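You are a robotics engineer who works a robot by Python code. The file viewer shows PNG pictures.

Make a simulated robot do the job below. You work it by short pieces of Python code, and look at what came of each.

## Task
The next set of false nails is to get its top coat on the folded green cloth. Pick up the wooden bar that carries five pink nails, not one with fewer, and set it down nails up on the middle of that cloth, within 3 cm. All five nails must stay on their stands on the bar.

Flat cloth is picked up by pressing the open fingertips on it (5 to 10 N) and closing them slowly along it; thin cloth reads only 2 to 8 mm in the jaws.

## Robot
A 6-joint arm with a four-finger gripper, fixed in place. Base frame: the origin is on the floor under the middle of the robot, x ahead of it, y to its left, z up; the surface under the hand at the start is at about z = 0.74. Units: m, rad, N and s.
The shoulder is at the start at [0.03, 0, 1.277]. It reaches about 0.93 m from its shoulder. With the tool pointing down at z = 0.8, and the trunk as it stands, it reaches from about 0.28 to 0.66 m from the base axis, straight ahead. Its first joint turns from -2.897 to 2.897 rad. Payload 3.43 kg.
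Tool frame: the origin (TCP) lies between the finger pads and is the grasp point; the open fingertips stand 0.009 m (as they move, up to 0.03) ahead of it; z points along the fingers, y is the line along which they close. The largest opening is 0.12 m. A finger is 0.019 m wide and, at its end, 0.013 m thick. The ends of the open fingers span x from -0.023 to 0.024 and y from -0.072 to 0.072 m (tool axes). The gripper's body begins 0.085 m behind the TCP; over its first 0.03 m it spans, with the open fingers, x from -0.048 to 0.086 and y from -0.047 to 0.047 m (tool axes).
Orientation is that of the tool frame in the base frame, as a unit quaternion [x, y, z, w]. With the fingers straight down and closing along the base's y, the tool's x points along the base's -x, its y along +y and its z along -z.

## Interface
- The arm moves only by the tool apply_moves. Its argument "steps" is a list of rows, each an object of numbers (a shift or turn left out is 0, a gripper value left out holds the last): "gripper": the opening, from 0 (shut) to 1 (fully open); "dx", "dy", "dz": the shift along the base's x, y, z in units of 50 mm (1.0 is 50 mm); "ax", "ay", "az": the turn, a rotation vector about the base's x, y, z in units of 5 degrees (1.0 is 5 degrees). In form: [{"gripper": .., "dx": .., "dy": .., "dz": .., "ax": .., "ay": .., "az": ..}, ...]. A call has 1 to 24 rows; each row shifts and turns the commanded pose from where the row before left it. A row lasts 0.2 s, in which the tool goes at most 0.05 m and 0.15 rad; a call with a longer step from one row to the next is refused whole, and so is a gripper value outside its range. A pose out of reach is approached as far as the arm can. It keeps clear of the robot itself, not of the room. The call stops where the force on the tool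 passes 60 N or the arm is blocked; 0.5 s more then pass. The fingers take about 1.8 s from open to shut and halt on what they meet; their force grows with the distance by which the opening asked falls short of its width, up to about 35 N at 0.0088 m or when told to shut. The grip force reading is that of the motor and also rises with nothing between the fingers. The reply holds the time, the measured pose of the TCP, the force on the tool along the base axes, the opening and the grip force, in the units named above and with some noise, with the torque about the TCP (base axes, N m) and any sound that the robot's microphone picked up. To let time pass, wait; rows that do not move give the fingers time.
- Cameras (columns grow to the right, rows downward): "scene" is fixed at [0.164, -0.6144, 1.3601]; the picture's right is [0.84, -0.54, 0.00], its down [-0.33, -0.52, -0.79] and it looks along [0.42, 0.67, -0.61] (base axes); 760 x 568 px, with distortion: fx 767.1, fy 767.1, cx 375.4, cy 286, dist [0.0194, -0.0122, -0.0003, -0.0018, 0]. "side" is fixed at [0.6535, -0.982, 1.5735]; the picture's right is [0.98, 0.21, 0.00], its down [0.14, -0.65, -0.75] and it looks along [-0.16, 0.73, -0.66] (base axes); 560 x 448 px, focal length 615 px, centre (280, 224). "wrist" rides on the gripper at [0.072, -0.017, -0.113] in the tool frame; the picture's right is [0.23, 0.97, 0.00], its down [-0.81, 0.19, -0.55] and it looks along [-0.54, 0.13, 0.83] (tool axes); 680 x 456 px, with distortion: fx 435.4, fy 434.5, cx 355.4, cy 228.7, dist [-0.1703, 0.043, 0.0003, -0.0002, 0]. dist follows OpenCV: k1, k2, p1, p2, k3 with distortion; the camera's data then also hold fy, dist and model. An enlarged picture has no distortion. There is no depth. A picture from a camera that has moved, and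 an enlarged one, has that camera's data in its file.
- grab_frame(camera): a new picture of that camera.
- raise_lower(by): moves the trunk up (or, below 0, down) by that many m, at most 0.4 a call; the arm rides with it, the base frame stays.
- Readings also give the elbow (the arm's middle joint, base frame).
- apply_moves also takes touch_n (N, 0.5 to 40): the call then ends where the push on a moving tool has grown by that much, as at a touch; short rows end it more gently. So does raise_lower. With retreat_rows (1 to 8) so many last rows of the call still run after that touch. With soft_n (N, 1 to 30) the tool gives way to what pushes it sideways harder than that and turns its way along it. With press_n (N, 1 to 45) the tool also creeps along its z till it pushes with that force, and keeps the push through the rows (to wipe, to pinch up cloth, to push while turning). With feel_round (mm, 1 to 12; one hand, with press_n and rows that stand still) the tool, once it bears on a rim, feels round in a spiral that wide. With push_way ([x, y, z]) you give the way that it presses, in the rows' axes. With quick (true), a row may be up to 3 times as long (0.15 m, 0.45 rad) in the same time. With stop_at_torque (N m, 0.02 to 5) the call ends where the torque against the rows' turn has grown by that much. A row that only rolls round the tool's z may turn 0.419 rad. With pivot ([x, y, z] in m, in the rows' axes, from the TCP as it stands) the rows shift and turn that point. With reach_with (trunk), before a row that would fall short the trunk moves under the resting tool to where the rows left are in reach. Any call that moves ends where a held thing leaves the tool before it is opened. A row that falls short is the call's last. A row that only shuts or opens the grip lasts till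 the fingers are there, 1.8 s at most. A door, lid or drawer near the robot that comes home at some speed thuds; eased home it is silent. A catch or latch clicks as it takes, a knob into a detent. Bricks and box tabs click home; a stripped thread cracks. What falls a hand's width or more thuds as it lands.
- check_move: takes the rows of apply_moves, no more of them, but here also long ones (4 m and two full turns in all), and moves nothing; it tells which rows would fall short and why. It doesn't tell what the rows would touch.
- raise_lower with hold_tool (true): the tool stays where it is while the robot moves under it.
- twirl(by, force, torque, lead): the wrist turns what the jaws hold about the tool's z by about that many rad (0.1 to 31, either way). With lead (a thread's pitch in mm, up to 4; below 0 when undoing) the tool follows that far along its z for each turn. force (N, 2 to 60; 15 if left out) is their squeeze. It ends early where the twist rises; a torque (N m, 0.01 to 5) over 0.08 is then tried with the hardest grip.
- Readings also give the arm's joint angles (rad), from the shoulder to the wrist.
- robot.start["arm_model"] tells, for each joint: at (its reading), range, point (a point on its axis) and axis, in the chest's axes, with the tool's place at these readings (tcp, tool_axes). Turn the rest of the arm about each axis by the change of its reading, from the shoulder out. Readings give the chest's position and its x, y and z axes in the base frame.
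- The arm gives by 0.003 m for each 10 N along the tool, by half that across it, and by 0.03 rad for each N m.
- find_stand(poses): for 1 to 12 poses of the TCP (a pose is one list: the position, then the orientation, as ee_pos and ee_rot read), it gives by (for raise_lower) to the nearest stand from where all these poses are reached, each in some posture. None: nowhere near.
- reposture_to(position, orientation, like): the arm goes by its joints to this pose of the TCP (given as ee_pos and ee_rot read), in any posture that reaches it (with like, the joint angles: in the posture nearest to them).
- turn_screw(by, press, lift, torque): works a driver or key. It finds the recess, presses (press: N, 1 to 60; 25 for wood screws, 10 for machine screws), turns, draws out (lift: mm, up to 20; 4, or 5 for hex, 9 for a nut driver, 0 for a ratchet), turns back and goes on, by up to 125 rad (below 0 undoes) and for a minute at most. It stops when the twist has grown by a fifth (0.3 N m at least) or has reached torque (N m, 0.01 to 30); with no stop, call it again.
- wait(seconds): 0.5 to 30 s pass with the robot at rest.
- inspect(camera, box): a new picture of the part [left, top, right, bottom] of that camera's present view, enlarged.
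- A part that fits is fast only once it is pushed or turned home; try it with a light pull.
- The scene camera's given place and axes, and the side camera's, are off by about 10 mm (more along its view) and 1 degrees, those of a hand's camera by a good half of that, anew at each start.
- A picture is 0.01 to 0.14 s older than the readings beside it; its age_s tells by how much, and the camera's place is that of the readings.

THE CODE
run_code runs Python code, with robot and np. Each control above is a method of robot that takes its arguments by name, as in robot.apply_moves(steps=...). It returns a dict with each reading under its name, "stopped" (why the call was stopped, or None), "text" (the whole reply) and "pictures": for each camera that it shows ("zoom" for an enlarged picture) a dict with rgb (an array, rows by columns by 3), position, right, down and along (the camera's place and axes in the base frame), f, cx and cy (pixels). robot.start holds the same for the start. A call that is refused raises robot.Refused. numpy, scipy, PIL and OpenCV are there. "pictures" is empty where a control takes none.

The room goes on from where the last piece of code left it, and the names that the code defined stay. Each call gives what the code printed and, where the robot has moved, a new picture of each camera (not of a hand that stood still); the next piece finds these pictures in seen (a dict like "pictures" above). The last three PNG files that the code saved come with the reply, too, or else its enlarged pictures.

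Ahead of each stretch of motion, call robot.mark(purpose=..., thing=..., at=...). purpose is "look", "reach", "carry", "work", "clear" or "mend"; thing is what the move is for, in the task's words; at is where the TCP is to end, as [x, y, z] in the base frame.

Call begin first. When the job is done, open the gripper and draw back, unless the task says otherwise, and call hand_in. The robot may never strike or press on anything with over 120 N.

Request:
begin()

```text
The code runs in /workdir/runs/start0.
time_s: 0.0
ee_pos: [0.5329, 0.0654, 0.9895]
ee_rot: [-0.001, 1.0, -0.001, 0.0]
ft_force: [-0.9, 0.8, 0.2]
wrist_torque: [0.01, 0.01, 0.0]
opening: 0.1195
grasp_force: 0.0
joint angles: [-0.129, 0.845, 0.0, 1.689, 0.0, 0.609, 0.129]
elbow: [0.3139, 0.0385, 1.4851]
trunk travel left (down, up): [-0.188, 0.252]
chest position: [-0.0003, 0.0006, 1.2766]
chest axes: [[1.0, -0.0002, 0.0], [0.0002, 1.0, 0.0], [0.0, 0.0, 1.0]]
at 0 s; pictures: scene, wrist, side
```

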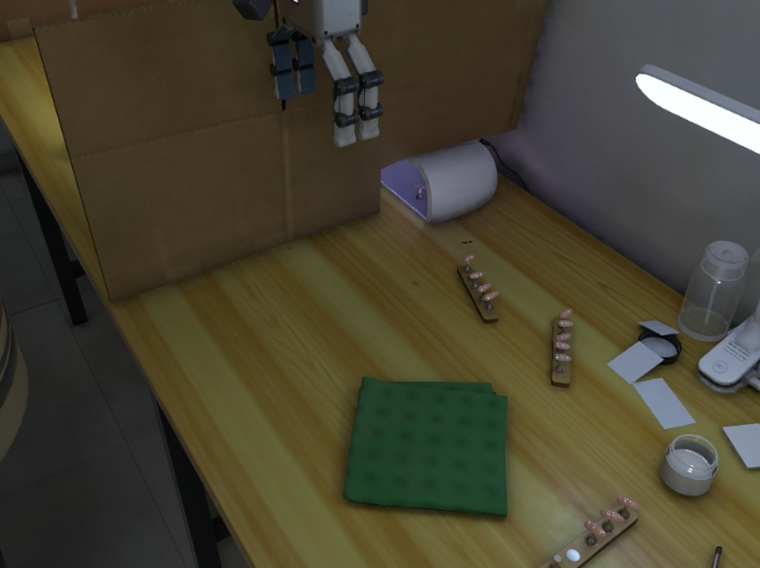

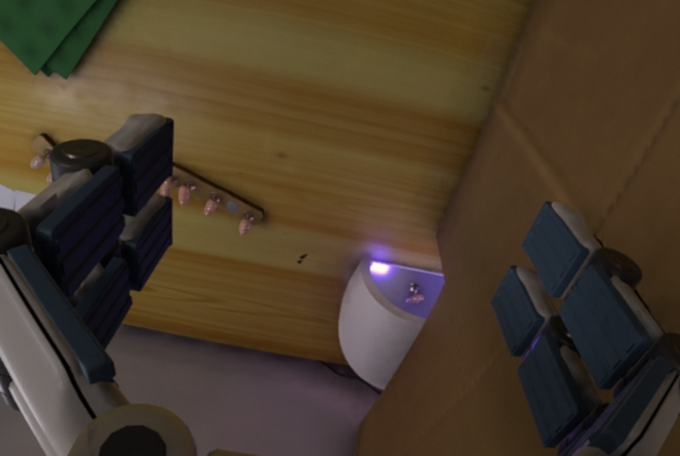

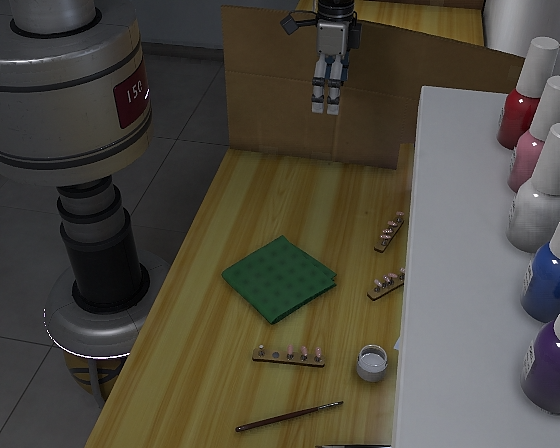

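```python
print(robot.start.keys())
from PIL import Image
def zoom(cam, box, name):
    r = robot.inspect(camera=cam, box=box)
    p = r['pictures']['zoom']
    Image.fromarray(p['rgb']).save(name)
    return p
z1=zoom('scene',[435,240,525,330],'z1.png')
z2=zoom('scene',[515,300,605,395],'z2.png')
z3=zoom('side',[240,320,340,390],'z3.png')
print({k:v for k,v in z1.items() if k!='rgb'}, z1['rgb'].shape)
print(robot.start['arm_model'])
```

```text
dict_keys(['stopped', 'text', 'time_s', 'ee_pos', 'ee_rot', 'ft_force', 'wrist_torque', 'opening', 'grasp_force', 'joint angles', 'elbow', 'trunk travel left (down, up)', 'chest position', 'chest axes', 'pictures', 'arm_model'])
{'position': array([ 0.164 , -0.6144,  1.3601]), 'right': array([ 0.844 , -0.5364,  0.    ]), 'down': array([-0.3295, -0.5184, -0.7891]), 'along': array([ 0.4233,  0.666 , -0.6143]), 'f': 4842.1, 'cx': -280.6, 'cy': 290.2, 'age_s': 0.117} (568, 760, 3)
{'at': [-0.12898, 0.84404, 0.0, 1.68878, 0.0, 0.60895, 0.12933], 'range': [[-2.86234, 2.86234], [-1.46608, 2.05949], [0.0, 0.0], [0.03491, 2.56563], [-2.86234, 2.86234], [-2.00713, 2.00713], [-3.00197, 3.00197]], 'point': [[0.03, 0.0, -0.1638], [0.03, 0.0, 0.0], [0.1086, 0.0102, 0.0705], [0.3165, 0.0372, 0.2073], [0.4058, 0.0488, 0.1428], [0.5317, 0.0651, -0.0393], [0.5317, 0.0651, -0.1093]], 'axis': [[0.0, 0.0, -1.0], [-0.1287, 0.9917, 0.0], [0.0, 0.0, 0.0], [-0.1287, 0.9917, 0.0], [0.5672, 0.0736, -0.8203], [-0.1287, 0.9917, 0.0], [-0.0001, 0.0, -1.0]], 'slides': [False, False, False, False, False, False, False], 'tcp': [0.5317, 0.0651, -0.2873], 'tool_axes': [[-1.0, 0.0002, 0.0001], [0.0002, 1.0, 0.0], [-0.0001, 0.0, -1.0]]}
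at 0 s; pictures: z1.png, z2.png, z3.png
```

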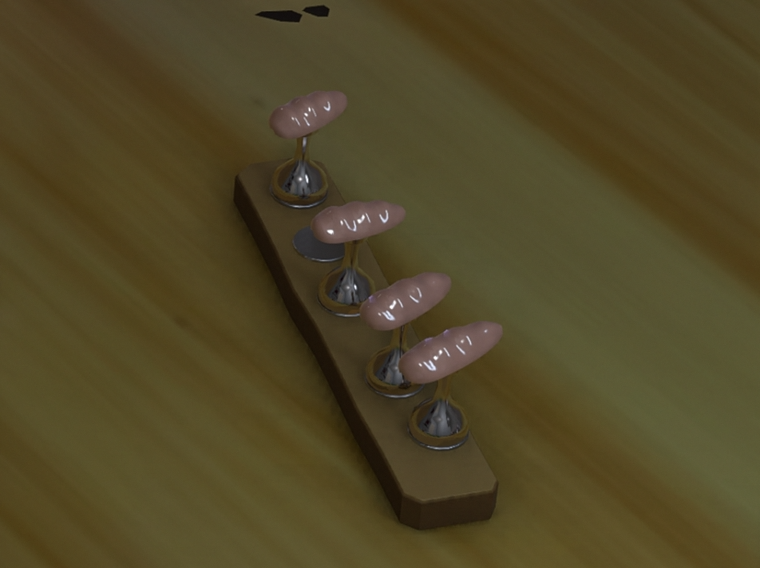

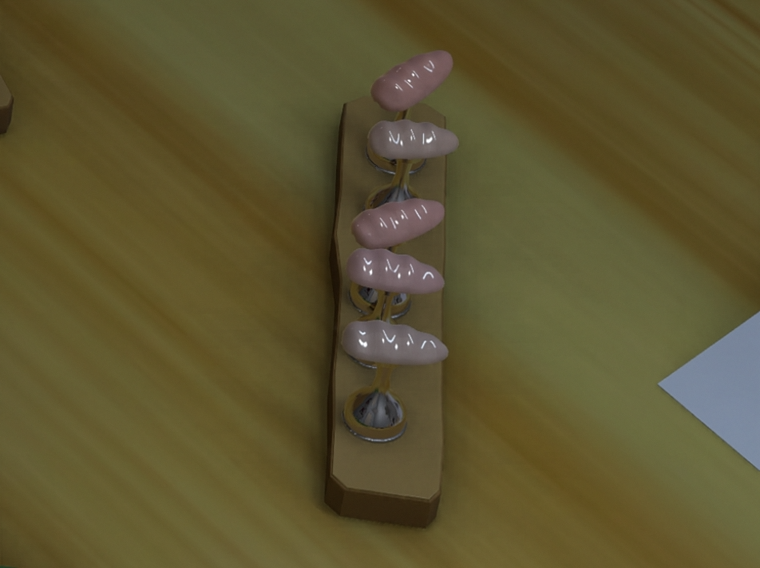

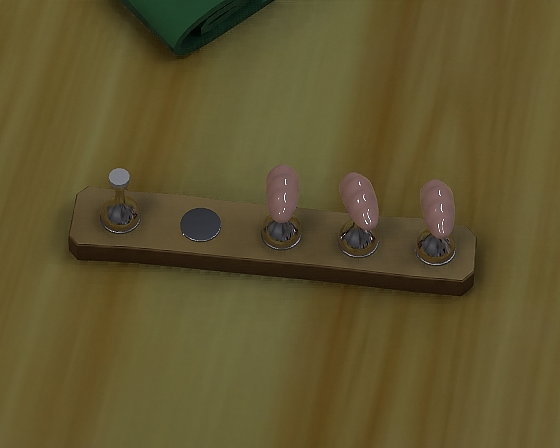

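```python
import cv2
def ray(p,u,v):
    if 'dist' in p and p['dist'] is not None:
        K=np.array([[p['f'],0,p['cx']],[0,p.get('fy',p['f']),p['cy']],[0,0,1]])
        x,y=cv2.undistortPoints(np.array([[[u,v]]],float),K,np.array(p['dist'],float))[0,0]
    else:
        x,y=(u-p['cx'])/p['f'],(v-p['cy'])/p['f']
    d=np.array(p['along'])+x*np.array(p['right'])+y*np.array(p['down'])
    return np.array(p['position']),d/np.linalg.norm(d)
def onz(p,u,v,z):
    o,d=ray(p,u,v); return o+d*(z-o[2])/d[2]
def proj(p,P):
    q=np.array(P)-np.array(p['position'])
    c=np.array([q@p['right'],q@p['down'],q@p['along']])
    if 'dist' in p and p['dist'] is not None:
        K=np.array([[p['f'],0,p['cx']],[0,p.get('fy',p['f']),p['cy']],[0,0,1]])
        return cv2.projectPoints(c[None],np.zeros(3),np.zeros(3),K,np.array(p['dist'],float))[0][0,0]
    return np.array([p['cx']+p['f']*c[0]/c[2],p['cy']+p['f']*c[1]/c[2]])
def tri(*rays):
    A=np.zeros((3,3));b=np.zeros(3)
    for o,d in rays:
        M=np.eye(3)-np.outer(d,d);A+=M;b+=M@o
    P=np.linalg.solve(A,b)
    return P,[np.linalg.norm(np.cross(P-o,d)) for o,d in rays]
np.set_printoptions(precision=4,suppress=True)
for uv in [(345,490),(430,499),(331,475),(441,489),(345,103),(444,115)]:
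    print(uv,onz(z2,*uv,0.75))
z4=zoom('side',[345,245,425,315],'z4.png')
z5=zoom('side',[210,220,350,335],'z5.png')
z6=zoom('scene',[330,360,530,530],'z6.png')
print({k:v for k,v in robot.start['pictures']['wrist'].items() if k!='rgb'})
```

```text
(345, 490) [ 0.6593 -0.2069  0.75  ]
(430, 499) [ 0.671  -0.2171  0.75  ]
(331, 475) [ 0.6598 -0.2026  0.75  ]
(441, 489) [ 0.6746 -0.2163  0.75  ]
(345, 103) [ 0.7365 -0.1238  0.75  ]
(444, 115) [ 0.751  -0.1375  0.75  ]
{'position': array([0.4605, 0.0474, 1.1022]), 'right': array([-0.2308,  0.973 , -0.    ]), 'down': array([0.8106, 0.1923, 0.5531]), 'along': array([ 0.5382,  0.1276, -0.8331]), 'f': 435.4, 'cx': 355.4, 'cy': 228.7, 'fy': 434.5, 'dist': array([-0.1703,  0.043 ,  0.0003, -0.0002,  0.    ]), 'model': 'radial', 'age_s': 0.112}
at 0 s; pictures: z4.png, z5.png, z6.png
```

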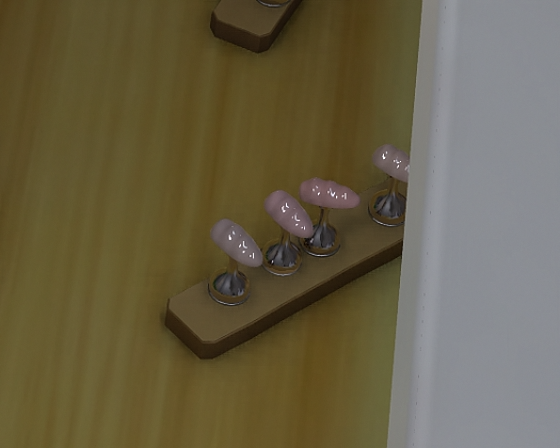

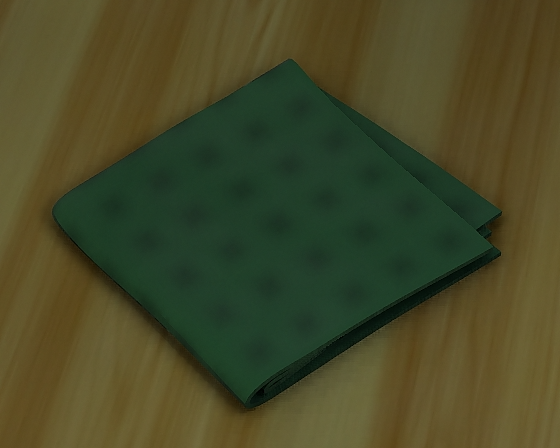

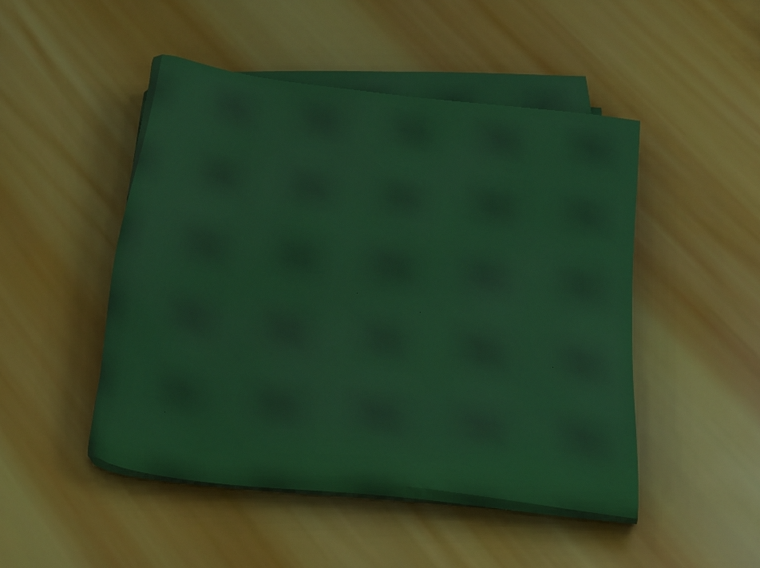

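```python
S=robot.start['pictures']['scene'];D=robot.start['pictures']['side'];W=robot.start['pictures']['wrist']
pairs={'st1':((376,415),(230,287)),'st3':((380,293),(321,238)),'nail1':((394,343),(236,243)),'nail2':((395,271),(288,214)),'nail3':((398,222),(329,193)),
'c_a':((345,490),(168,312)),'c_b':((430,499),(200,342))}
for k,(a,b) in pairs.items(): print(k,*tri(ray(z2,*a),ray(z4,*b)))
for k,(a,b) in {'cl1':((162,55),(291,59)),'cl2':((640,121),(495,247)),'cl3':((637,518),(246,402)),'cl4':((90,455),(53,210)),'cl5':((585,76),(501,211))}.items(): print(k,*tri(ray(z6,*a),ray(z5,*b)))
print('lampbase',onz(S,730,365,0.76),'bottle',onz(S,703,325,0.74),'wall',onz(S,530,195,0.74),onz(S,680,292,0.74))
for z in (0.95,1.0,1.05,1.1,1.15): print(z,onz(S,638,78,z),onz(S,759,133,z),proj(D,onz(S,638,78,z)))
za=zoom('scene',[600,30,760,190],'za.png')
zb=zoom('scene',[600,220,760,420],'zb.png')
zc=zoom('wrist',[0,100,280,300],'zc.png')
```

```text
st1 [ 0.666  -0.2085  0.7584] [np.float64(0.006401754064550346), np.float64(0.006401754064550383)]
st3 [ 0.6893 -0.1846  0.759 ] [np.float64(0.006483138685921468), np.float64(0.006483138685921395)]
nail1 [ 0.6657 -0.2095  0.7775] [np.float64(0.006479188619675896), np.float64(0.006479188619675996)]
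nail2 [ 0.6788 -0.1958  0.7782] [np.float64(0.006623654463797135), np.float64(0.006623654463797125)]
nail3 [ 0.6892 -0.1855  0.7781] [np.float64(0.00632093423779605), np.float64(0.006320934237795983)]
c_a [ 0.6501 -0.2181  0.7551] [np.float64(0.006701242449797763), np.float64(0.006701242449797881)]
c_b [ 0.66   -0.2294  0.7572] [np.float64(0.0065959806471404545), np.float64(0.006595980647140378)]
cl1 [ 0.4722 -0.1114  0.7681] [np.float64(0.007252175756503526), np.float64(0.007252175756503392)]
cl2 [ 0.5902 -0.2097  0.7593] [np.float64(0.006369410844814004), np.float64(0.006369410844814082)]
cl3 [ 0.4968 -0.3197  0.7522] [np.float64(0.00539638720948976), np.float64(0.005396387209489655)]
cl4 [ 0.3799 -0.2204  0.7491] [np.float64(0.007137954596975751), np.float64(0.007137954596975583)]
cl5 [ 0.5894 -0.1837  0.7573] [np.float64(0.006777408391565308), np.float64(0.006777408391565333)]
lampbase [ 0.8363 -0.2994  0.76  ] bottle [ 0.8905 -0.2252  0.74  ] wall [0.9172 0.1231 0.74  ] [ 0.9192 -0.1656  0.74  ]
0.95 [0.9835 0.0228 0.95  ] [ 0.9799 -0.165   0.95  ] [580.9487 147.4035]
1.0 [ 0.8836 -0.0549  1.    ] [ 0.8804 -0.2198  1.    ] [534.0285 141.0903]
1.05 [ 0.7837 -0.1326  1.05  ] [ 0.7809 -0.2746  1.05  ] [479.7745 133.7905]
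1.1 [ 0.6838 -0.2103  1.1   ] [ 0.6815 -0.3293  1.1   ] [416.3217 125.2529]
1.15 [ 0.5838 -0.288   1.15  ] [ 0.582  -0.3841  1.15  ] [341.1137 115.1336]
at 0 s; pictures: za.png, zb.png, zc.png
```

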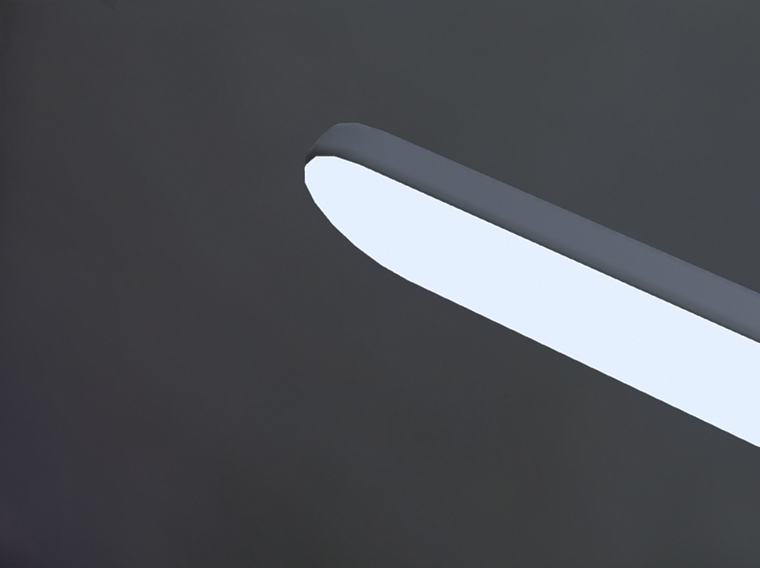

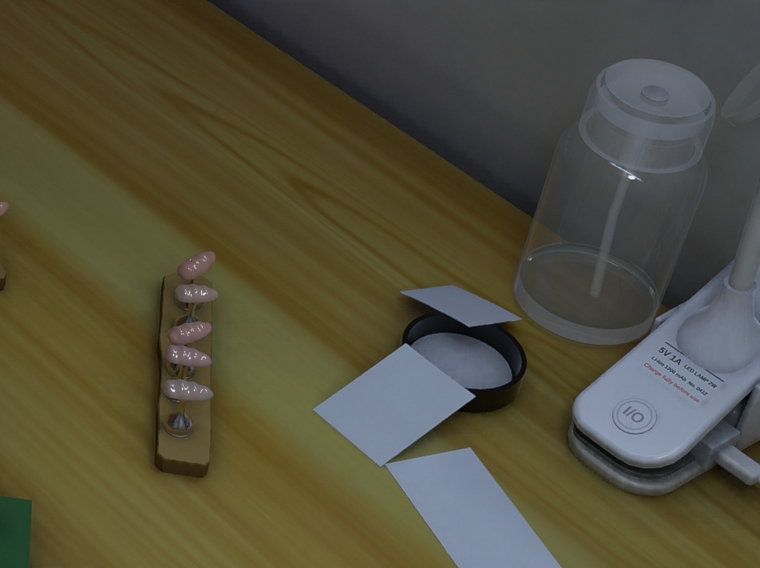

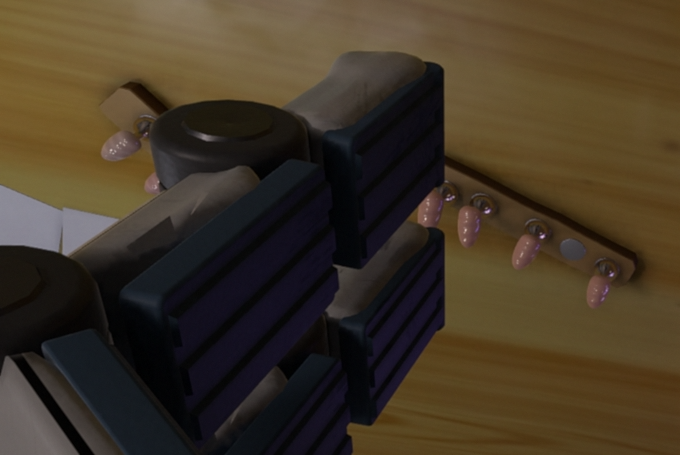

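```python
def zoom(cam, box, name, gain=1.0):
    r = robot.inspect(camera=cam, box=box)
    p = r['pictures']['zoom']
    im=(255*np.clip((p['rgb']/255.)**(1/gain),0,1)).astype(np.uint8)
    Image.fromarray(im).save(name)
    return p
g1=zoom('scene',[230,0,420,160],'g1.png',1.4)
g2=zoom('side',[270,10,390,125],'g2.png',1.4)
g3=zoom('wrist',[440,180,680,456],'g3.png',1.6)
```

```text
at 0 s; pictures: g1.png, g2.png, g3.png
```

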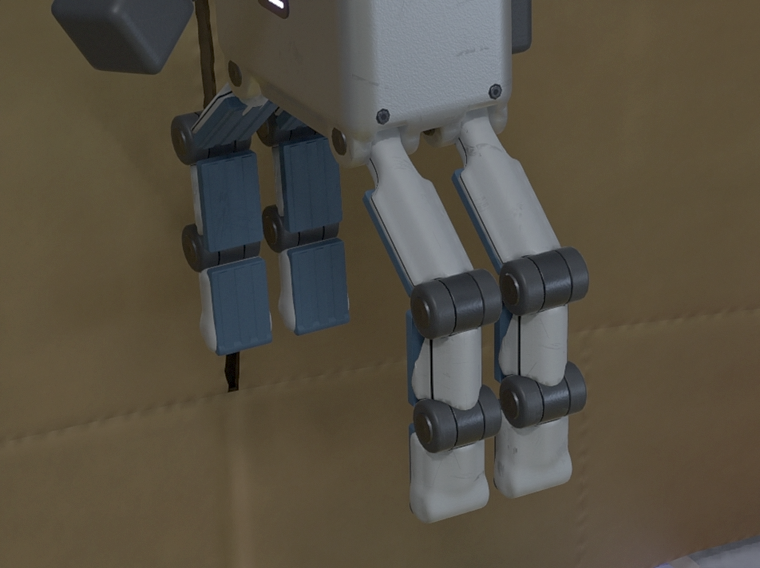

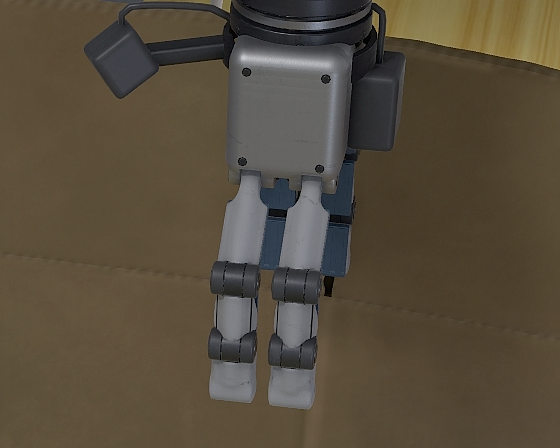

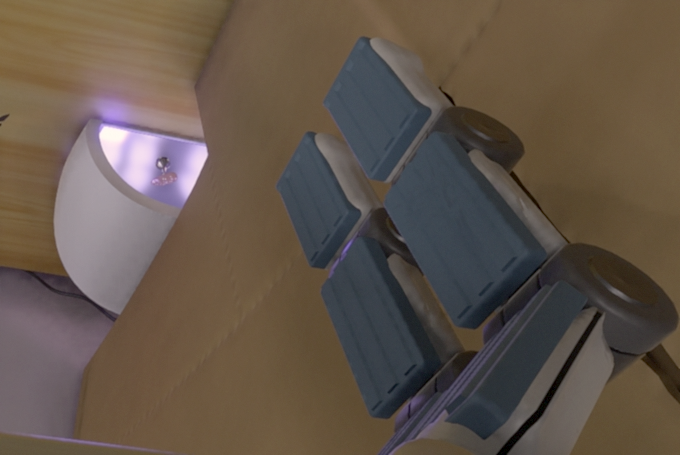

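```python
from scipy.spatial.transform import Rotation as Rot
def totool(r,P): return Rot.from_quat(r['ee_rot']).inv().apply(np.array(P)-np.array(r['ee_pos']))
def onplane(p,u,v,P0,n):
    o,d=ray(p,u,v); return o+d*((np.array(P0)-o)@n)/(d@n)
r0=robot.start
R0=Rot.from_quat(r0['ee_rot']).as_matrix()
for uv in [(362,38),(324,100),(371,178),(415,108),(308,133),(277,184),(311,266),(350,210),(431,133),(385,200),(456,323),(520,250)]:
    print(uv,totool(r0,onplane(g3,*uv,np.array(r0['ee_pos'])+R0[:,1]*0.06,R0[:,1])))
# bar 3 in side picture
for uv in [(73,215),(476,253),(88,186),(78,245)]: print(uv,onz(z3,*uv,0.75))
for uv in [(415,501),(490,492),(402,495),(497,482),(235,176),(248,165),(418,530)]: print(uv,onz(z1,*uv,0.75))
a1=zoom('scene',[535,345,595,392],'a1.png',1.5)
a2=zoom('scene',[535,303,595,350],'a2.png',1.5)
a3=zoom('wrist',[10,115,90,195],'a3.png',1.5)
```

```text
(362, 38) [0.0189 0.06   0.0085]
(324, 100) [0.0005 0.06   0.0097]
(371, 178) [ 0.0012  0.06   -0.0184]
(415, 108) [ 0.0189  0.06   -0.0178]
(308, 133) [-0.0092  0.06    0.0088]
(277, 184) [-0.0277  0.06    0.0098]
(311, 266) [-0.0269  0.06   -0.018 ]
(350, 210) [-0.0081  0.06   -0.0184]
(431, 133) [ 0.0184  0.06   -0.0248]
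(385, 200) [ 0.0015  0.06   -0.0249]
(456, 323) [ 0.0016  0.06   -0.0521]
(520, 250) [ 0.0185  0.06   -0.0517]
(73, 215) [ 0.4802 -0.3923  0.75  ]
(476, 253) [ 0.5971 -0.3806  0.75  ]
(88, 186) [ 0.4819 -0.3813  0.75  ]
(78, 245) [ 0.4842 -0.4023  0.75  ]
(415, 501) [ 0.6627 -0.0817  0.75  ]
(490, 492) [ 0.6767 -0.0874  0.75  ]
(402, 495) [ 0.6617 -0.0789  0.75  ]
(497, 482) [ 0.6798 -0.0858  0.75  ]
(235, 176) [0.6975 0.0217 0.75  ]
(248, 165) [0.7023 0.0234 0.75  ]
(418, 530) [ 0.6577 -0.0888  0.75  ]
at 0 s; pictures: a1.png, a2.png, a3.png
```

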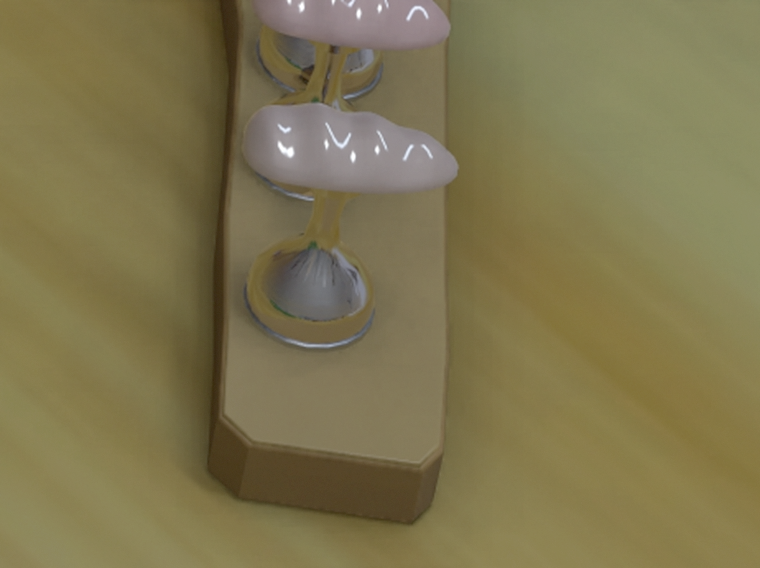

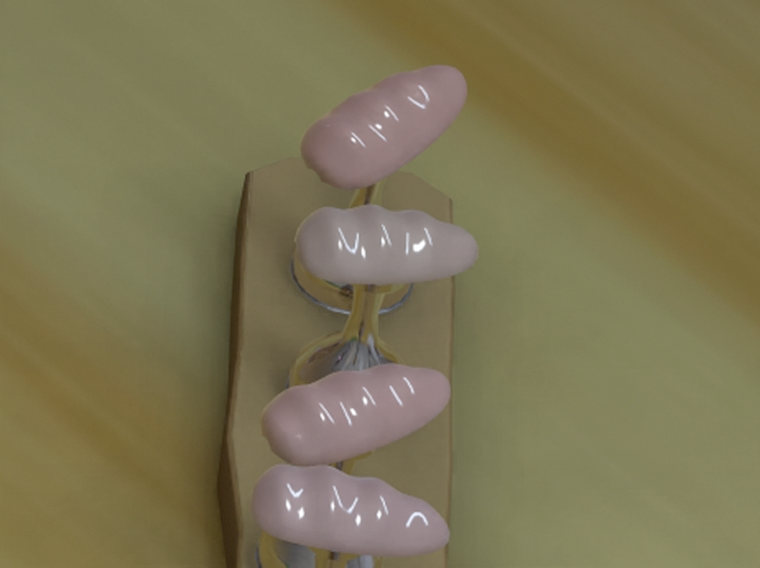

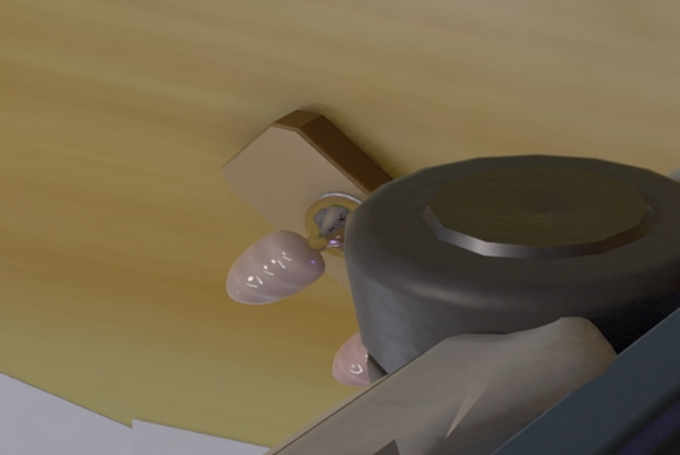

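```python
w1=zoom('wrist',[90,105,230,305],'w1.png',2.0)
w2=zoom('wrist',[470,190,620,370],'w2.png',2.0)
w3=zoom('wrist',[200,180,330,280],'w3.png',1.5)
print(w1['rgb'].shape,w2['rgb'].shape)
```

```text
(455, 680, 3) (455, 680, 3)
at 0 s; pictures: w1.png, w2.png, w3.png
```

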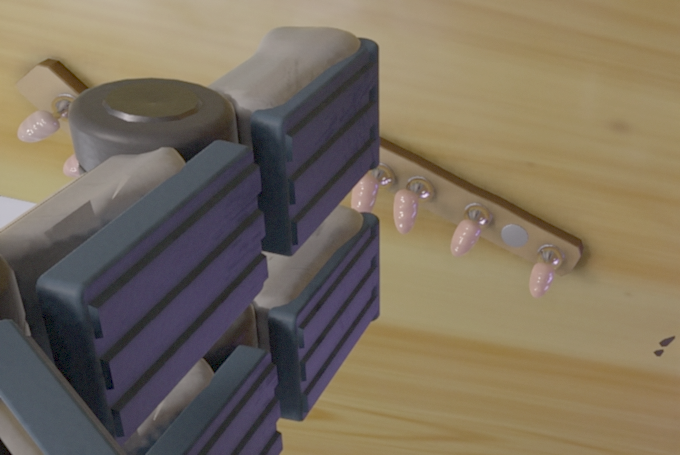

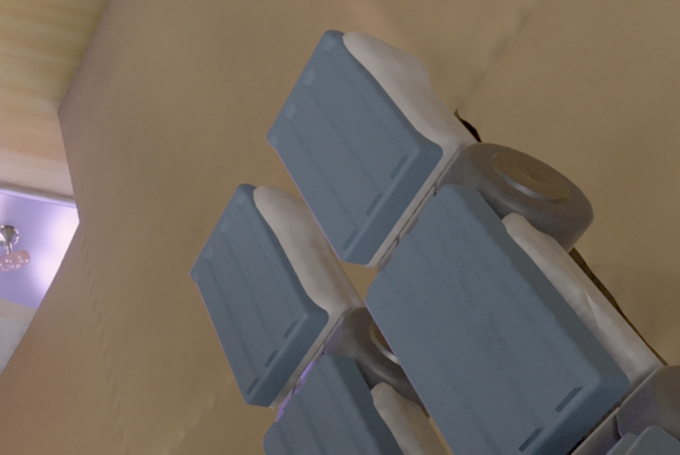

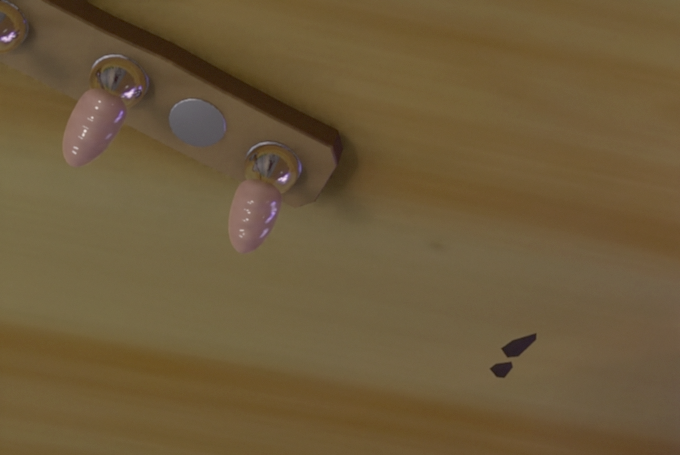

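```python
from scipy.optimize import least_squares
def camR(p): return np.array([p['right'],p['down'],p['along']]).T
def corr(p,c):
    R=camR(p); q=dict(p); q['position']=np.array(p['position'])+R@c[:3]
    R2=R@Rot.from_rotvec(c[3:]).as_matrix(); q['right'],q['down'],q['along']=R2.T; return q
def tobase(r,P): return np.array(r['ee_pos'])+Rot.from_quat(r['ee_rot']).apply(P)
# pad obs: cam, pic, reading, side, xkey, zkey, uv
padobs=[]
for s,pic,L in [(1,w2,[(327,29),(265,138),(338,260),(421,148),(239,183),(190,274),(246,403),(309,314)]),(-1,w1,[(378,42),(379,165),(296,254),(284,118),(378,215),(379,315),(304,419),(297,316)])]:
    for (xk,zk),uv in zip([(0,0),(1,0),(1,1),(0,1),(2,0),(3,0),(3,1),(2,1)],L): padobs.append(('w',pic,r0,s,xk,zk,uv))
for (xk,zk),uv in zip([(0,0),(1,0),(0,1),(1,1),(2,0),(3,0),(2,1),(3,1)],[(218,356),(271,346),(210,268),(266,259),(297,335),(349,323),(290,250),(344,241)]): padobs.append(('s',g1,r0,1,xk,zk,uv))
padobs.append(('d',g2,r0,1,3,0,(347,276)))
pts={'speck':[('s',z1,(256,15)),('w',w3,(536,334))],'speck2':[('s',z1,(317,11)),('w',w3,(501,369))],
'disc':[('s',z1,(320,243)),('w',w3,(198,122))],'b1n5':[('s',z1,(308,114)),('w',w3,(254,216))],'b1n3':[('s',z1,(357,221)),('w',w3,(94,127))],
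'tL':[('s',a1,(222,415)),('w',a3,(298,128)),('d',z4,(170,298))],'tEL':[('s',a1,(250,445)),('w',a3,(274,123)),('d',z4,(168,311))],
'tER':[('s',a1,(425,466)),('w',a3,(221,168)),('d',z4,(201,343))],'tR':[('s',a1,(443,447)),('d',z4,(215,343))],
'bL':[('s',a1,(208,468)),('w',a3,(323,115))],'bEL':[('s',a1,(238,497)),('w',a3,(299,109)),('d',z4,(165,325))],'bER':[('s',a1,(415,523)),('d',z4,(199,357))],
'n1':[('s',a1,(347,149)),('w',a3,(275,267)),('d',z4,(236,243))],'n2':[('s',z2,(395,271)),('d',z4,(288,214))],'n3':[('s',z2,(398,222)),('d',z4,(329,193))],
'b1ER':[('s',z1,(492,492)),('d',z4,(261,38))],
'cl1':[('s',z6,(162,55)),('d',z5,(291,59))],'cl2':[('s',z6,(640,121)),('d',z5,(495,247)),('w',W,(34,74))],'cl5':[('s',z6,(585,76)),('d',z5,(501,211)),('w',W,(66,78))],'cl3':[('s',z6,(637,520)),('d',z5,(246,404))]}
ontable=['speck','speck2','bL','bEL','bER']
def BA():
    names=list(pts)
    P0=np.array([tri(*[ray(p,*uv) for c,p,uv in pts[n]])[0] for n in names])
    def un(x): return {'s':x[0:6],'d':x[6:12],'w':x[12:18]},x[18:24],x[24:].reshape(-1,3)
    def res(x):
        C,g,P=un(x);out=[]
        for k,s in (('s',1),('d',1),('w',.6)): out+=list(C[k]/(s*np.array([.007,.007,.012,.012,.012,.012])))
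        a,b,zt,zr,zt0,xc=g
        out+=[(a-.023)/.001,(b-.005)/.001,(zt-.009)/.0007,(zr+.018)/.003,(zt0-.74)/.005,(xc-.0003)/.0003]
        for c,p,r,s,xk,zk,uv in padobs:
            Q=tobase(r,[xc+[a,b,-b,-a][xk],s*.0598,[zt,zr][zk]])
            d=np.linalg.norm(Q-p['position'])
            out+=list((proj(corr(p,C[c]),Q)-uv)/p['f']*d/(.0004 if c=='w' else .001))
        for n,Q in zip(names,P):
            for c,p,uv in pts[n]:
                d=np.linalg.norm(Q-p['position'])
                out+=list((proj(corr(p,C[c]),Q)-uv)/p['f']*d/(.001 if n.startswith('cl') else .0005))
            if n in ontable: out.append((Q[2]-zt0)/.0005)
        return np.array(out)
    s=least_squares(res,np.r_[np.zeros(18),.023,.005,.009,-.018,.74,0,P0.ravel()],x_scale=.01,loss='soft_l1')
    C,g,P=un(s.x); sd=np.sqrt(np.diag(np.linalg.inv(s.jac.T@s.jac)))
    print('rms',np.sqrt(np.mean(s.fun**2)),'max',np.abs(s.fun).max());print(C,g,sd[18:24])
    for n,Q,e in zip(names,P,sd[24:].reshape(-1,3)): print(n,Q,e)
    return C,g,dict(zip(names,P))
C,g,P=BA()
```

```text
rms 0.5634793759887021 max 2.4033820093897313
{'s': array([ 0.0103,  0.0017,  0.013 , -0.01  , -0.0109,  0.0024]), 'd': array([ 0.0021, -0.001 ,  0.0045,  0.0022,  0.0031,  0.0033]), 'w': array([ 0.0022, -0.0021, -0.0007,  0.007 , -0.0027, -0.0055])} [ 0.023   0.0044  0.0089 -0.0181  0.7397  0.0003] [0.0002 0.0002 0.0007 0.0008 0.0026 0.0003]
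speck [0.7308 0.0615 0.7396] [0.0027 0.0017 0.0026]
speck2 [0.7428 0.0553 0.7397] [0.0028 0.0017 0.0026]
disc [ 0.6866 -0.0182  0.7475] [0.0023 0.0015 0.0025]
b1n5 [ 0.6946 -0.0016  0.7663] [0.0022 0.0014 0.0024]
b1n3 [ 0.6809 -0.035   0.7662] [0.0021 0.0015 0.0024]
tL [ 0.6524 -0.2081  0.7463] [0.0021 0.0025 0.0025]
tEL [ 0.6525 -0.2122  0.7459] [0.0021 0.0025 0.0026]
tER [ 0.6632 -0.2227  0.7462] [0.0022 0.0026 0.0026]
tR [ 0.6667 -0.2217  0.7459] [0.0022 0.0026 0.0027]
bL [ 0.6522 -0.208   0.7397] [0.0021 0.0025 0.0026]
bEL [ 0.6522 -0.2121  0.7396] [0.0021 0.0025 0.0026]
bER [ 0.6629 -0.223   0.7398] [0.0022 0.0026 0.0026]
n1 [ 0.6687 -0.2022  0.7663] [0.0021 0.0024 0.0024]
n2 [ 0.6818 -0.1888  0.7672] [0.0022 0.0025 0.0025]
n3 [ 0.6924 -0.1782  0.7667] [0.0022 0.0024 0.0026]
b1ER [ 0.6686 -0.0952  0.7452] [0.002  0.0022 0.0027]
cl1 [ 0.4748 -0.1065  0.7602] [0.0017 0.0028 0.0032]
cl2 [ 0.5917 -0.2055  0.7518] [0.0019 0.0024 0.0026]
cl5 [ 0.5916 -0.1777  0.7477] [0.0019 0.0023 0.0026]
cl3 [ 0.4985 -0.3169  0.7468] [0.0021 0.0035 0.0036]
at 0 s; pictures: none, as the robot has not moved
```

```python
A1=corr(a1,C['s']);A2=corr(a2,C['s']);Z2=corr(z2,C['s']);Z6=corr(z6,C['s']);Z5=corr(z5,C['d'])
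zt=0.7465
nl,nr=onz(A1,222,415,zt),onz(A1,443,447,zt); fl,fr=onz(A2,246,174,zt),onz(A2,453,201,zt)
e=(onz(A1,250,445,zt)+onz(A1,425,466,zt))/2
b=((fl+fr)-(nl+nr));b/=np.linalg.norm(b);n=np.array([-b[1],b[0],0])
print('end',e,'dir',np.degrees(np.arctan2(b[1],b[0])))
def bf(Q): return np.array([(Q-e)@b,(Q-e)@n,Q[2]-0.7397])*1000
for k,Q in dict(nl=nl,nr=nr,fl=fl,fr=fr).items(): print(k,bf(Q))
for k,p,L in [('n1',A1,[(242,143),(459,168),(347,149)]),('n2',A2,[(252,503),(450,530),(345,512)]),('n3',A2,[(261,425),(451,388),(355,412)]),('n4',A2,[(296,248),(480,250),(385,246)]),('n5',A2,[(301,150),(467,92),(384,126)])]:
    print(k,[bf(onz(p,*uv,0.7667)).round(1) for uv in L])
print('base1',[bf(onz(A1,*uv,0.7475)).round(1) for uv in [(245,290),(375,305),(318,348)]])
for uv in [(231,65),(229,150),(223,250),(222,350),(447,100),(446,300)]: print('edge',bf(onz(A1,*uv,zt)).round(1))
cl=[P['cl1'],P['cl2'],P['cl3'],tri(ray(Z6,90,455),ray(Z5,53,210))[0],P['cl5']]
print(np.array(cl)); cc=np.mean(cl[:4],0);print('cloth centre',cc)
print('dimple',tri(ray(Z6,393,268),ray(Z5,277,222)))
def quat(yaw): return (Rot.from_euler('z',yaw,degrees=True)*Rot.from_quat([0,1,0,0])).as_quat()
G=e-0.013*b
for z in (0.77,0.8,0.85): print(z,robot.find_stand(poses=[[G[0],G[1],z,*quat(46)]])['text'])
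```

```text
end [ 0.6576 -0.2176  0.7465] dir 46.32077468356206
nl [ 3.1498 10.2998  6.8   ]
nr [ 2.9174 -9.2985  6.8   ]
fl [108.604   10.5597   6.8   ]
fr [108.3852  -9.5584   6.8   ]
n1 [array([17.5, 11.6, 27. ]), array([18. , -7.6, 27. ]), array([18.6,  2.3, 27. ])]
n2 [array([37.5, 11.1, 27. ]), array([37.3, -6.8, 27. ]), array([37.9,  2.7, 27. ])]
n3 [array([48.5, 10.5, 27. ]), array([57.1, -6.7, 27. ]), array([52.,  2., 27.])]
n4 [array([74.4,  7.8, 27. ]), array([77.4, -9.3, 27. ]), array([76.3, -0.5, 27. ])]
n5 [array([88.9,  7.6, 27. ]), array([100.8,  -8. ,  27. ]), array([94.1, -0.2, 27. ])]
base1 [array([18.7,  8.8,  7.8]), array([19.1, -2.9,  7.8]), array([12.4,  2.1,  7.8])]
edge [50.  10.6  6.8]
edge [38.3 10.5  6.8]
edge [24.7 10.8  6.8]
edge [11.5 10.5  6.8]
edge [49.1 -9.3  6.8]
edge [22.  -9.4  6.8]
[[ 0.4748 -0.1065  0.7602]
 [ 0.5917 -0.2055  0.7518]
 [ 0.4985 -0.3169  0.7468]
 [ 0.3824 -0.2186  0.746 ]
 [ 0.5916 -0.1777  0.7477]]
cloth centre [ 0.4869 -0.2119  0.7512]
dimple (array([ 0.4901, -0.2131,  0.7539]), [np.float64(0.0003027485386868937), np.float64(0.00030274853868691987)])
0.77 by: None
0.8 by: None
0.85 by: None
at 0 s; pictures: scene, wrist, side
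```

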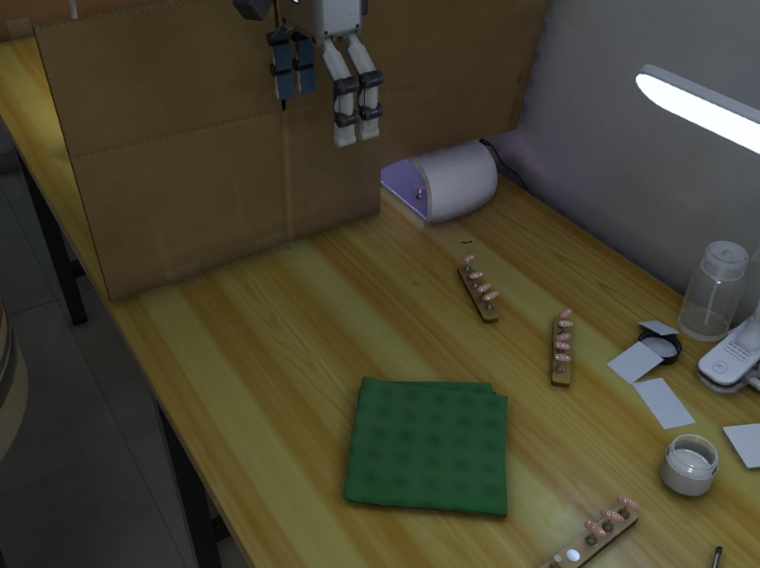

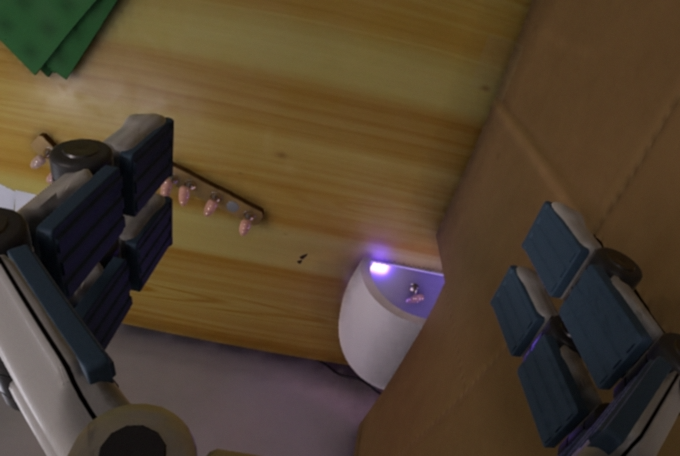

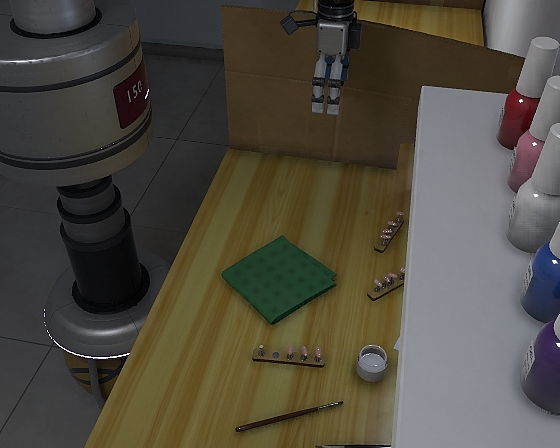

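```python
def row(p0,q0,p1,q1):
    d=(np.array(p1)-np.array(p0))/0.05; a=np.degrees((Rot.from_quat(q1)*Rot.from_quat(q0).inv()).as_rotvec())/5
    return dict(dx=d[0],dy=d[1],dz=d[2],ax=a[0],ay=a[1],az=a[2])
print(robot.check_move(steps=[row(r0['ee_pos'],r0['ee_rot'],[G[0],G[1],.77],quat(46))])['text'])
u=G[:2]/np.linalg.norm(G[:2]);print(np.linalg.norm(G[:2]))
for rr in (0.64,0.65,0.66,0.67,0.68,0.685):
    print(rr,[robot.find_stand(poses=[[*(u*rr),z,*quat(46)]])['text'] for z in (0.765,0.8,0.85)])
def quatl(yaw,lean,leandir):
    ld=np.radians(leandir); ax=np.array([np.sin(ld),-np.cos(ld),0])
    return (Rot.from_rotvec(ax*np.radians(lean))*Rot.from_quat(quat(yaw))).as_quat()
for lean,ld in [(2,-19),(4,-19),(8,-19),(3,46),(6,46),(12,46),(20,46),(3,-44),(6,-44)]:
    print(lean,ld,Rot.from_quat(quatl(46,lean,ld)).apply([0,0,1]),[robot.find_stand(poses=[[*G[:2],z,*quatl(46,lean,ld)]])['text'] for z in (0.765,0.8,0.85)])
```

```text
would fall short: row 1 (row 1: the arm is stretched; short by 0.033 m and 0.07 rad; the last pose is in reach with the trunk moved by -0.1 m; with reach_with the robot looks for a place from which the rows are in reach)
0.6871571870008313
0.64 ['by: -0.1', 'by: -0.1', 'by: -0.1']
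0.65 ['by: -0.1', 'by: -0.1', 'by: -0.1']
0.66 ['by: None', 'by: -0.1', 'by: -0.1']
0.67 ['by: None', 'by: None', 'by: -0.1']
0.68 ['by: None', 'by: None', 'by: None']
0.685 ['by: None', 'by: None', 'by: None']
2 -19 [ 0.033  -0.0114 -0.9994] ['by: None', 'by: None', 'by: None']
4 -19 [ 0.066  -0.0227 -0.9976] ['by: None', 'by: None', 'by: -0.1']
8 -19 [ 0.1316 -0.0453 -0.9903] ['by: -0.1', 'by: -0.1', 'by: -0.1']
3 46 [ 0.0364  0.0376 -0.9986] ['by: None', 'by: None', 'by: None']
6 46 [ 0.0726  0.0752 -0.9945] ['by: None', 'by: None', 'by: None']
12 46 [ 0.1444  0.1496 -0.9781] ['by: None', 'by: None', 'by: -0.1']
20 46 [ 0.2376  0.246  -0.9397] ['by: None', 'by: -0.1', 'by: -0.1']
3 -44 [ 0.0376 -0.0364 -0.9986] ['by: None', 'by: None', 'by: None']
6 -44 [ 0.0752 -0.0726 -0.9945] ['by: None', 'by: -0.1', 'by: -0.1']
at 0 s; pictures: scene, wrist, side
```

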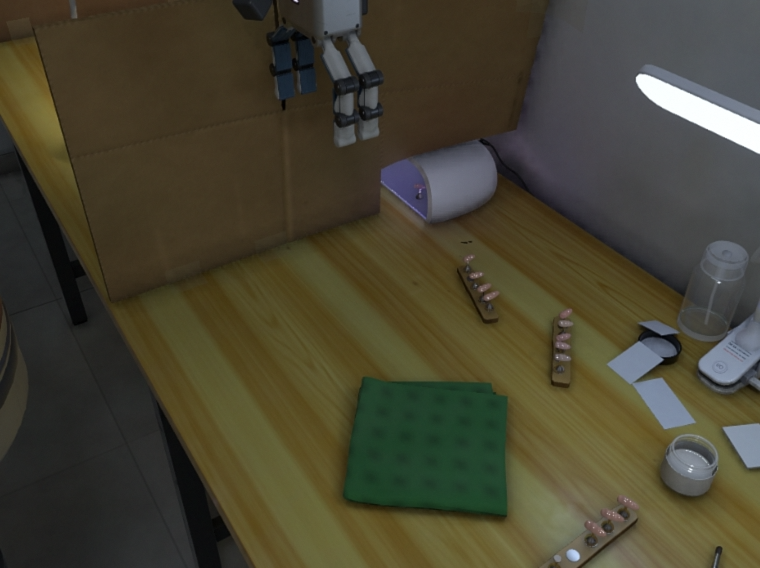

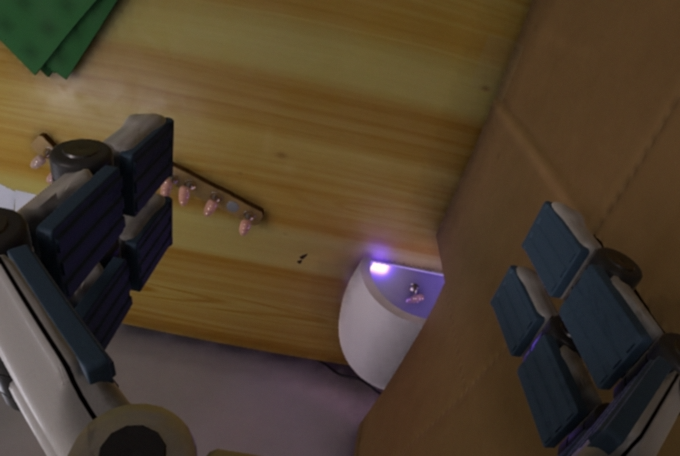

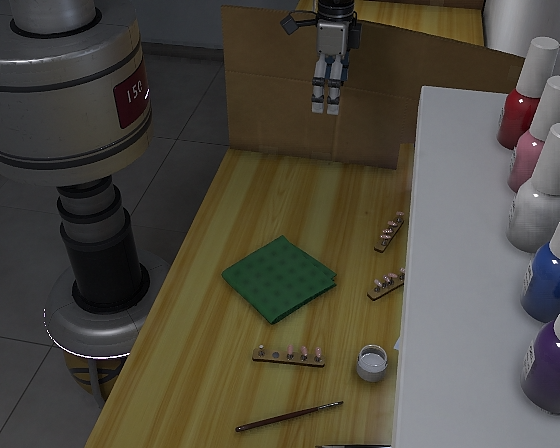

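```python
d1=zoom('scene',[535,488,645,568],'d1.png',1.0)
d2=zoom('side',[350,60,490,200],'d2.png',1.3)
d3=zoom('scene',[645,420,745,505],'d3.png',1.2)
Sc=corr(S,C['s']);Dc=corr(D,C['d'])
disc=tri(ray(Sc,573,555),ray(corr(z3,C['d']),200,224));print(disc)
v=disc[0]-Sc['position'];v[2]*=-1
for z in (1.0,1.04,1.06,1.08,1.1,1.12):
    Q=disc[0]+v*(z-disc[0][2])/v[2];print(Q,proj(Sc,Q),proj(Dc,Q))
for z in (1.04,1.06,1.08,1.1): print(z,onz(Sc,637,78,z),proj(Dc,onz(Sc,637,78,z)))
print('card',onz(Sc,110,298,.74),onz(Sc,380,211,.74),tri(ray(Sc,35,29),ray(Dc,221,6)))
```

```text
(array([ 0.5202, -0.3801,  0.7486]), [np.float64(0.0003531538565252909), np.float64(0.00035315385652541633)])
[ 0.6633 -0.2831  1.    ] [664.8757 212.7259] [386.3477 211.1025]
[ 0.686  -0.2677  1.04  ] [680.4902 154.8558] [406.6942 184.6593]
[ 0.6974 -0.26    1.06  ] [688.412  125.5256] [417.1992 171.0065]
[ 0.7088 -0.2523  1.08  ] [696.4107  95.924 ] [427.9352 157.0536]
[ 0.7202 -0.2446  1.1   ] [704.4862  66.046 ] [438.9099 142.7904]
[ 0.7315 -0.2369  1.12  ] [712.6377  35.8872] [450.1312 128.2067]
1.04 [ 0.7719 -0.1402  1.04  ] [467.7837 142.1156]
1.06 [ 0.7337 -0.1705  1.06  ] [444.5004 139.0564]
1.08 [ 0.6954 -0.2009  1.08  ] [419.6694 135.7939]
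1.1 [ 0.6572 -0.2313  1.1   ] [393.1311 132.3071]
card [0.2873 0.2016 0.74  ] [0.6798 0.1878 0.74  ] (array([0.2877, 0.1808, 1.0868]), [np.float64(0.00010102846097462544), np.float64(0.00010102846097440656)])
at 0 s; pictures: d1.png, d2.png, d3.png
```

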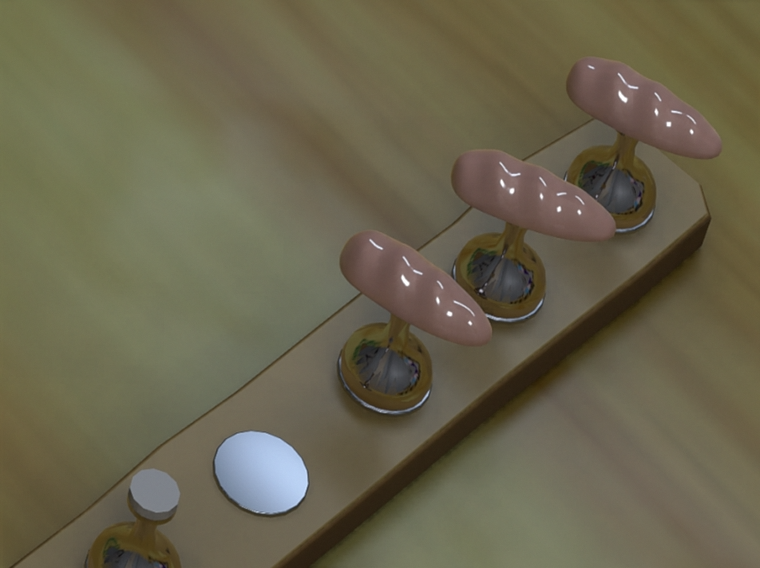

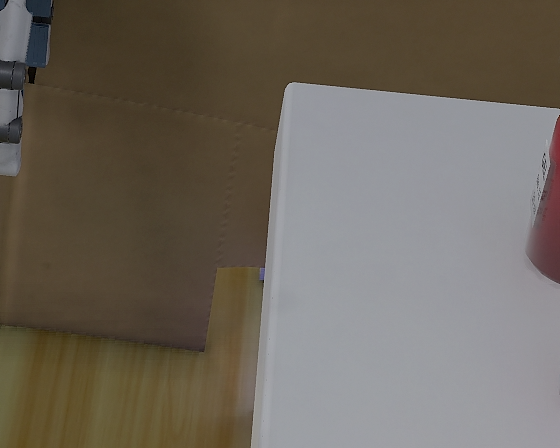

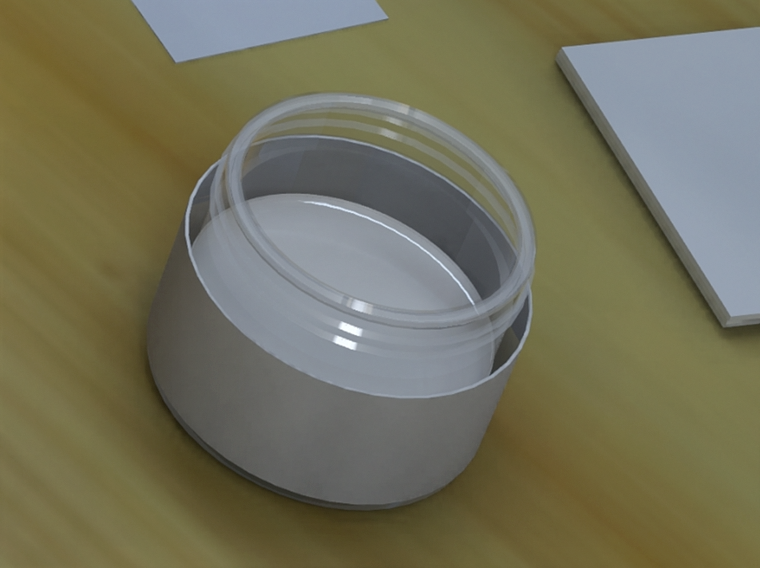

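```python
G1=corr(g1,C['s'])
for k,uv,x in [('base-',(341,143),.026),('j2-',(421,313),.0255),('j3-',(423,430),.0245),('base+',(235,74),.026),('j2+',(180,139),.0255),('j3+',(190,249),.0245)]:
    print(k,totool(r0,onplane(G1,*uv,np.array(r0['ee_pos'])+R0[:,0]*x,R0[:,0])))
yaw=46.3-90; lean=18
qg=quatl(yaw,lean,yaw); Rg=Rot.from_quat(qg).as_matrix(); print(Rg)
bc=e+b*0.0557
corner=np.array([*(bc+n*0.009)[:2],0.7407])
Pg=corner-Rg@np.array([0.023,0,0.015]); print('grasp',Pg,'wrist',Pg-Rg[:,2]*.248)
Ppre=Pg-Rg[:,2]*0.07; print('pre',Ppre)
lamp=np.array([onz(Sc,637,78,z) for z in np.linspace(.98,1.083,30)])
for Q in (Pg,Ppre): print('lamp clearance of wrist centre',np.linalg.norm(lamp-(Q-Rg[:,2]*.248),axis=1).min())
print(robot.find_stand(poses=[[*Pg,*qg],[*Ppre,*qg],[*(Pg+cc-bc+[0,0,.01]),*qg]])['text'])
```

```text
base- [ 0.026  -0.0371 -0.0897]
j2- [ 0.0255 -0.0764 -0.056 ]
j3- [ 0.0245 -0.0728 -0.0204]
base+ [ 0.026   0.0254 -0.09  ]
j2+ [ 0.0255  0.0688 -0.0576]
j3+ [ 0.0245  0.0716 -0.0219]
[[-0.6876  0.6909  0.2234]
 [ 0.6571  0.723  -0.2135]
 [-0.309  -0.     -0.9511]]
grasp [ 0.702  -0.183   0.7621] wrist [ 0.6466 -0.13    0.9979]
pre [ 0.6863 -0.1681  0.8286]
lamp clearance of wrist centre 0.11322959967741944
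lamp clearance of wrist centre 0.10815762940937007
by: None
at 0 s; pictures: scene, wrist, side
```

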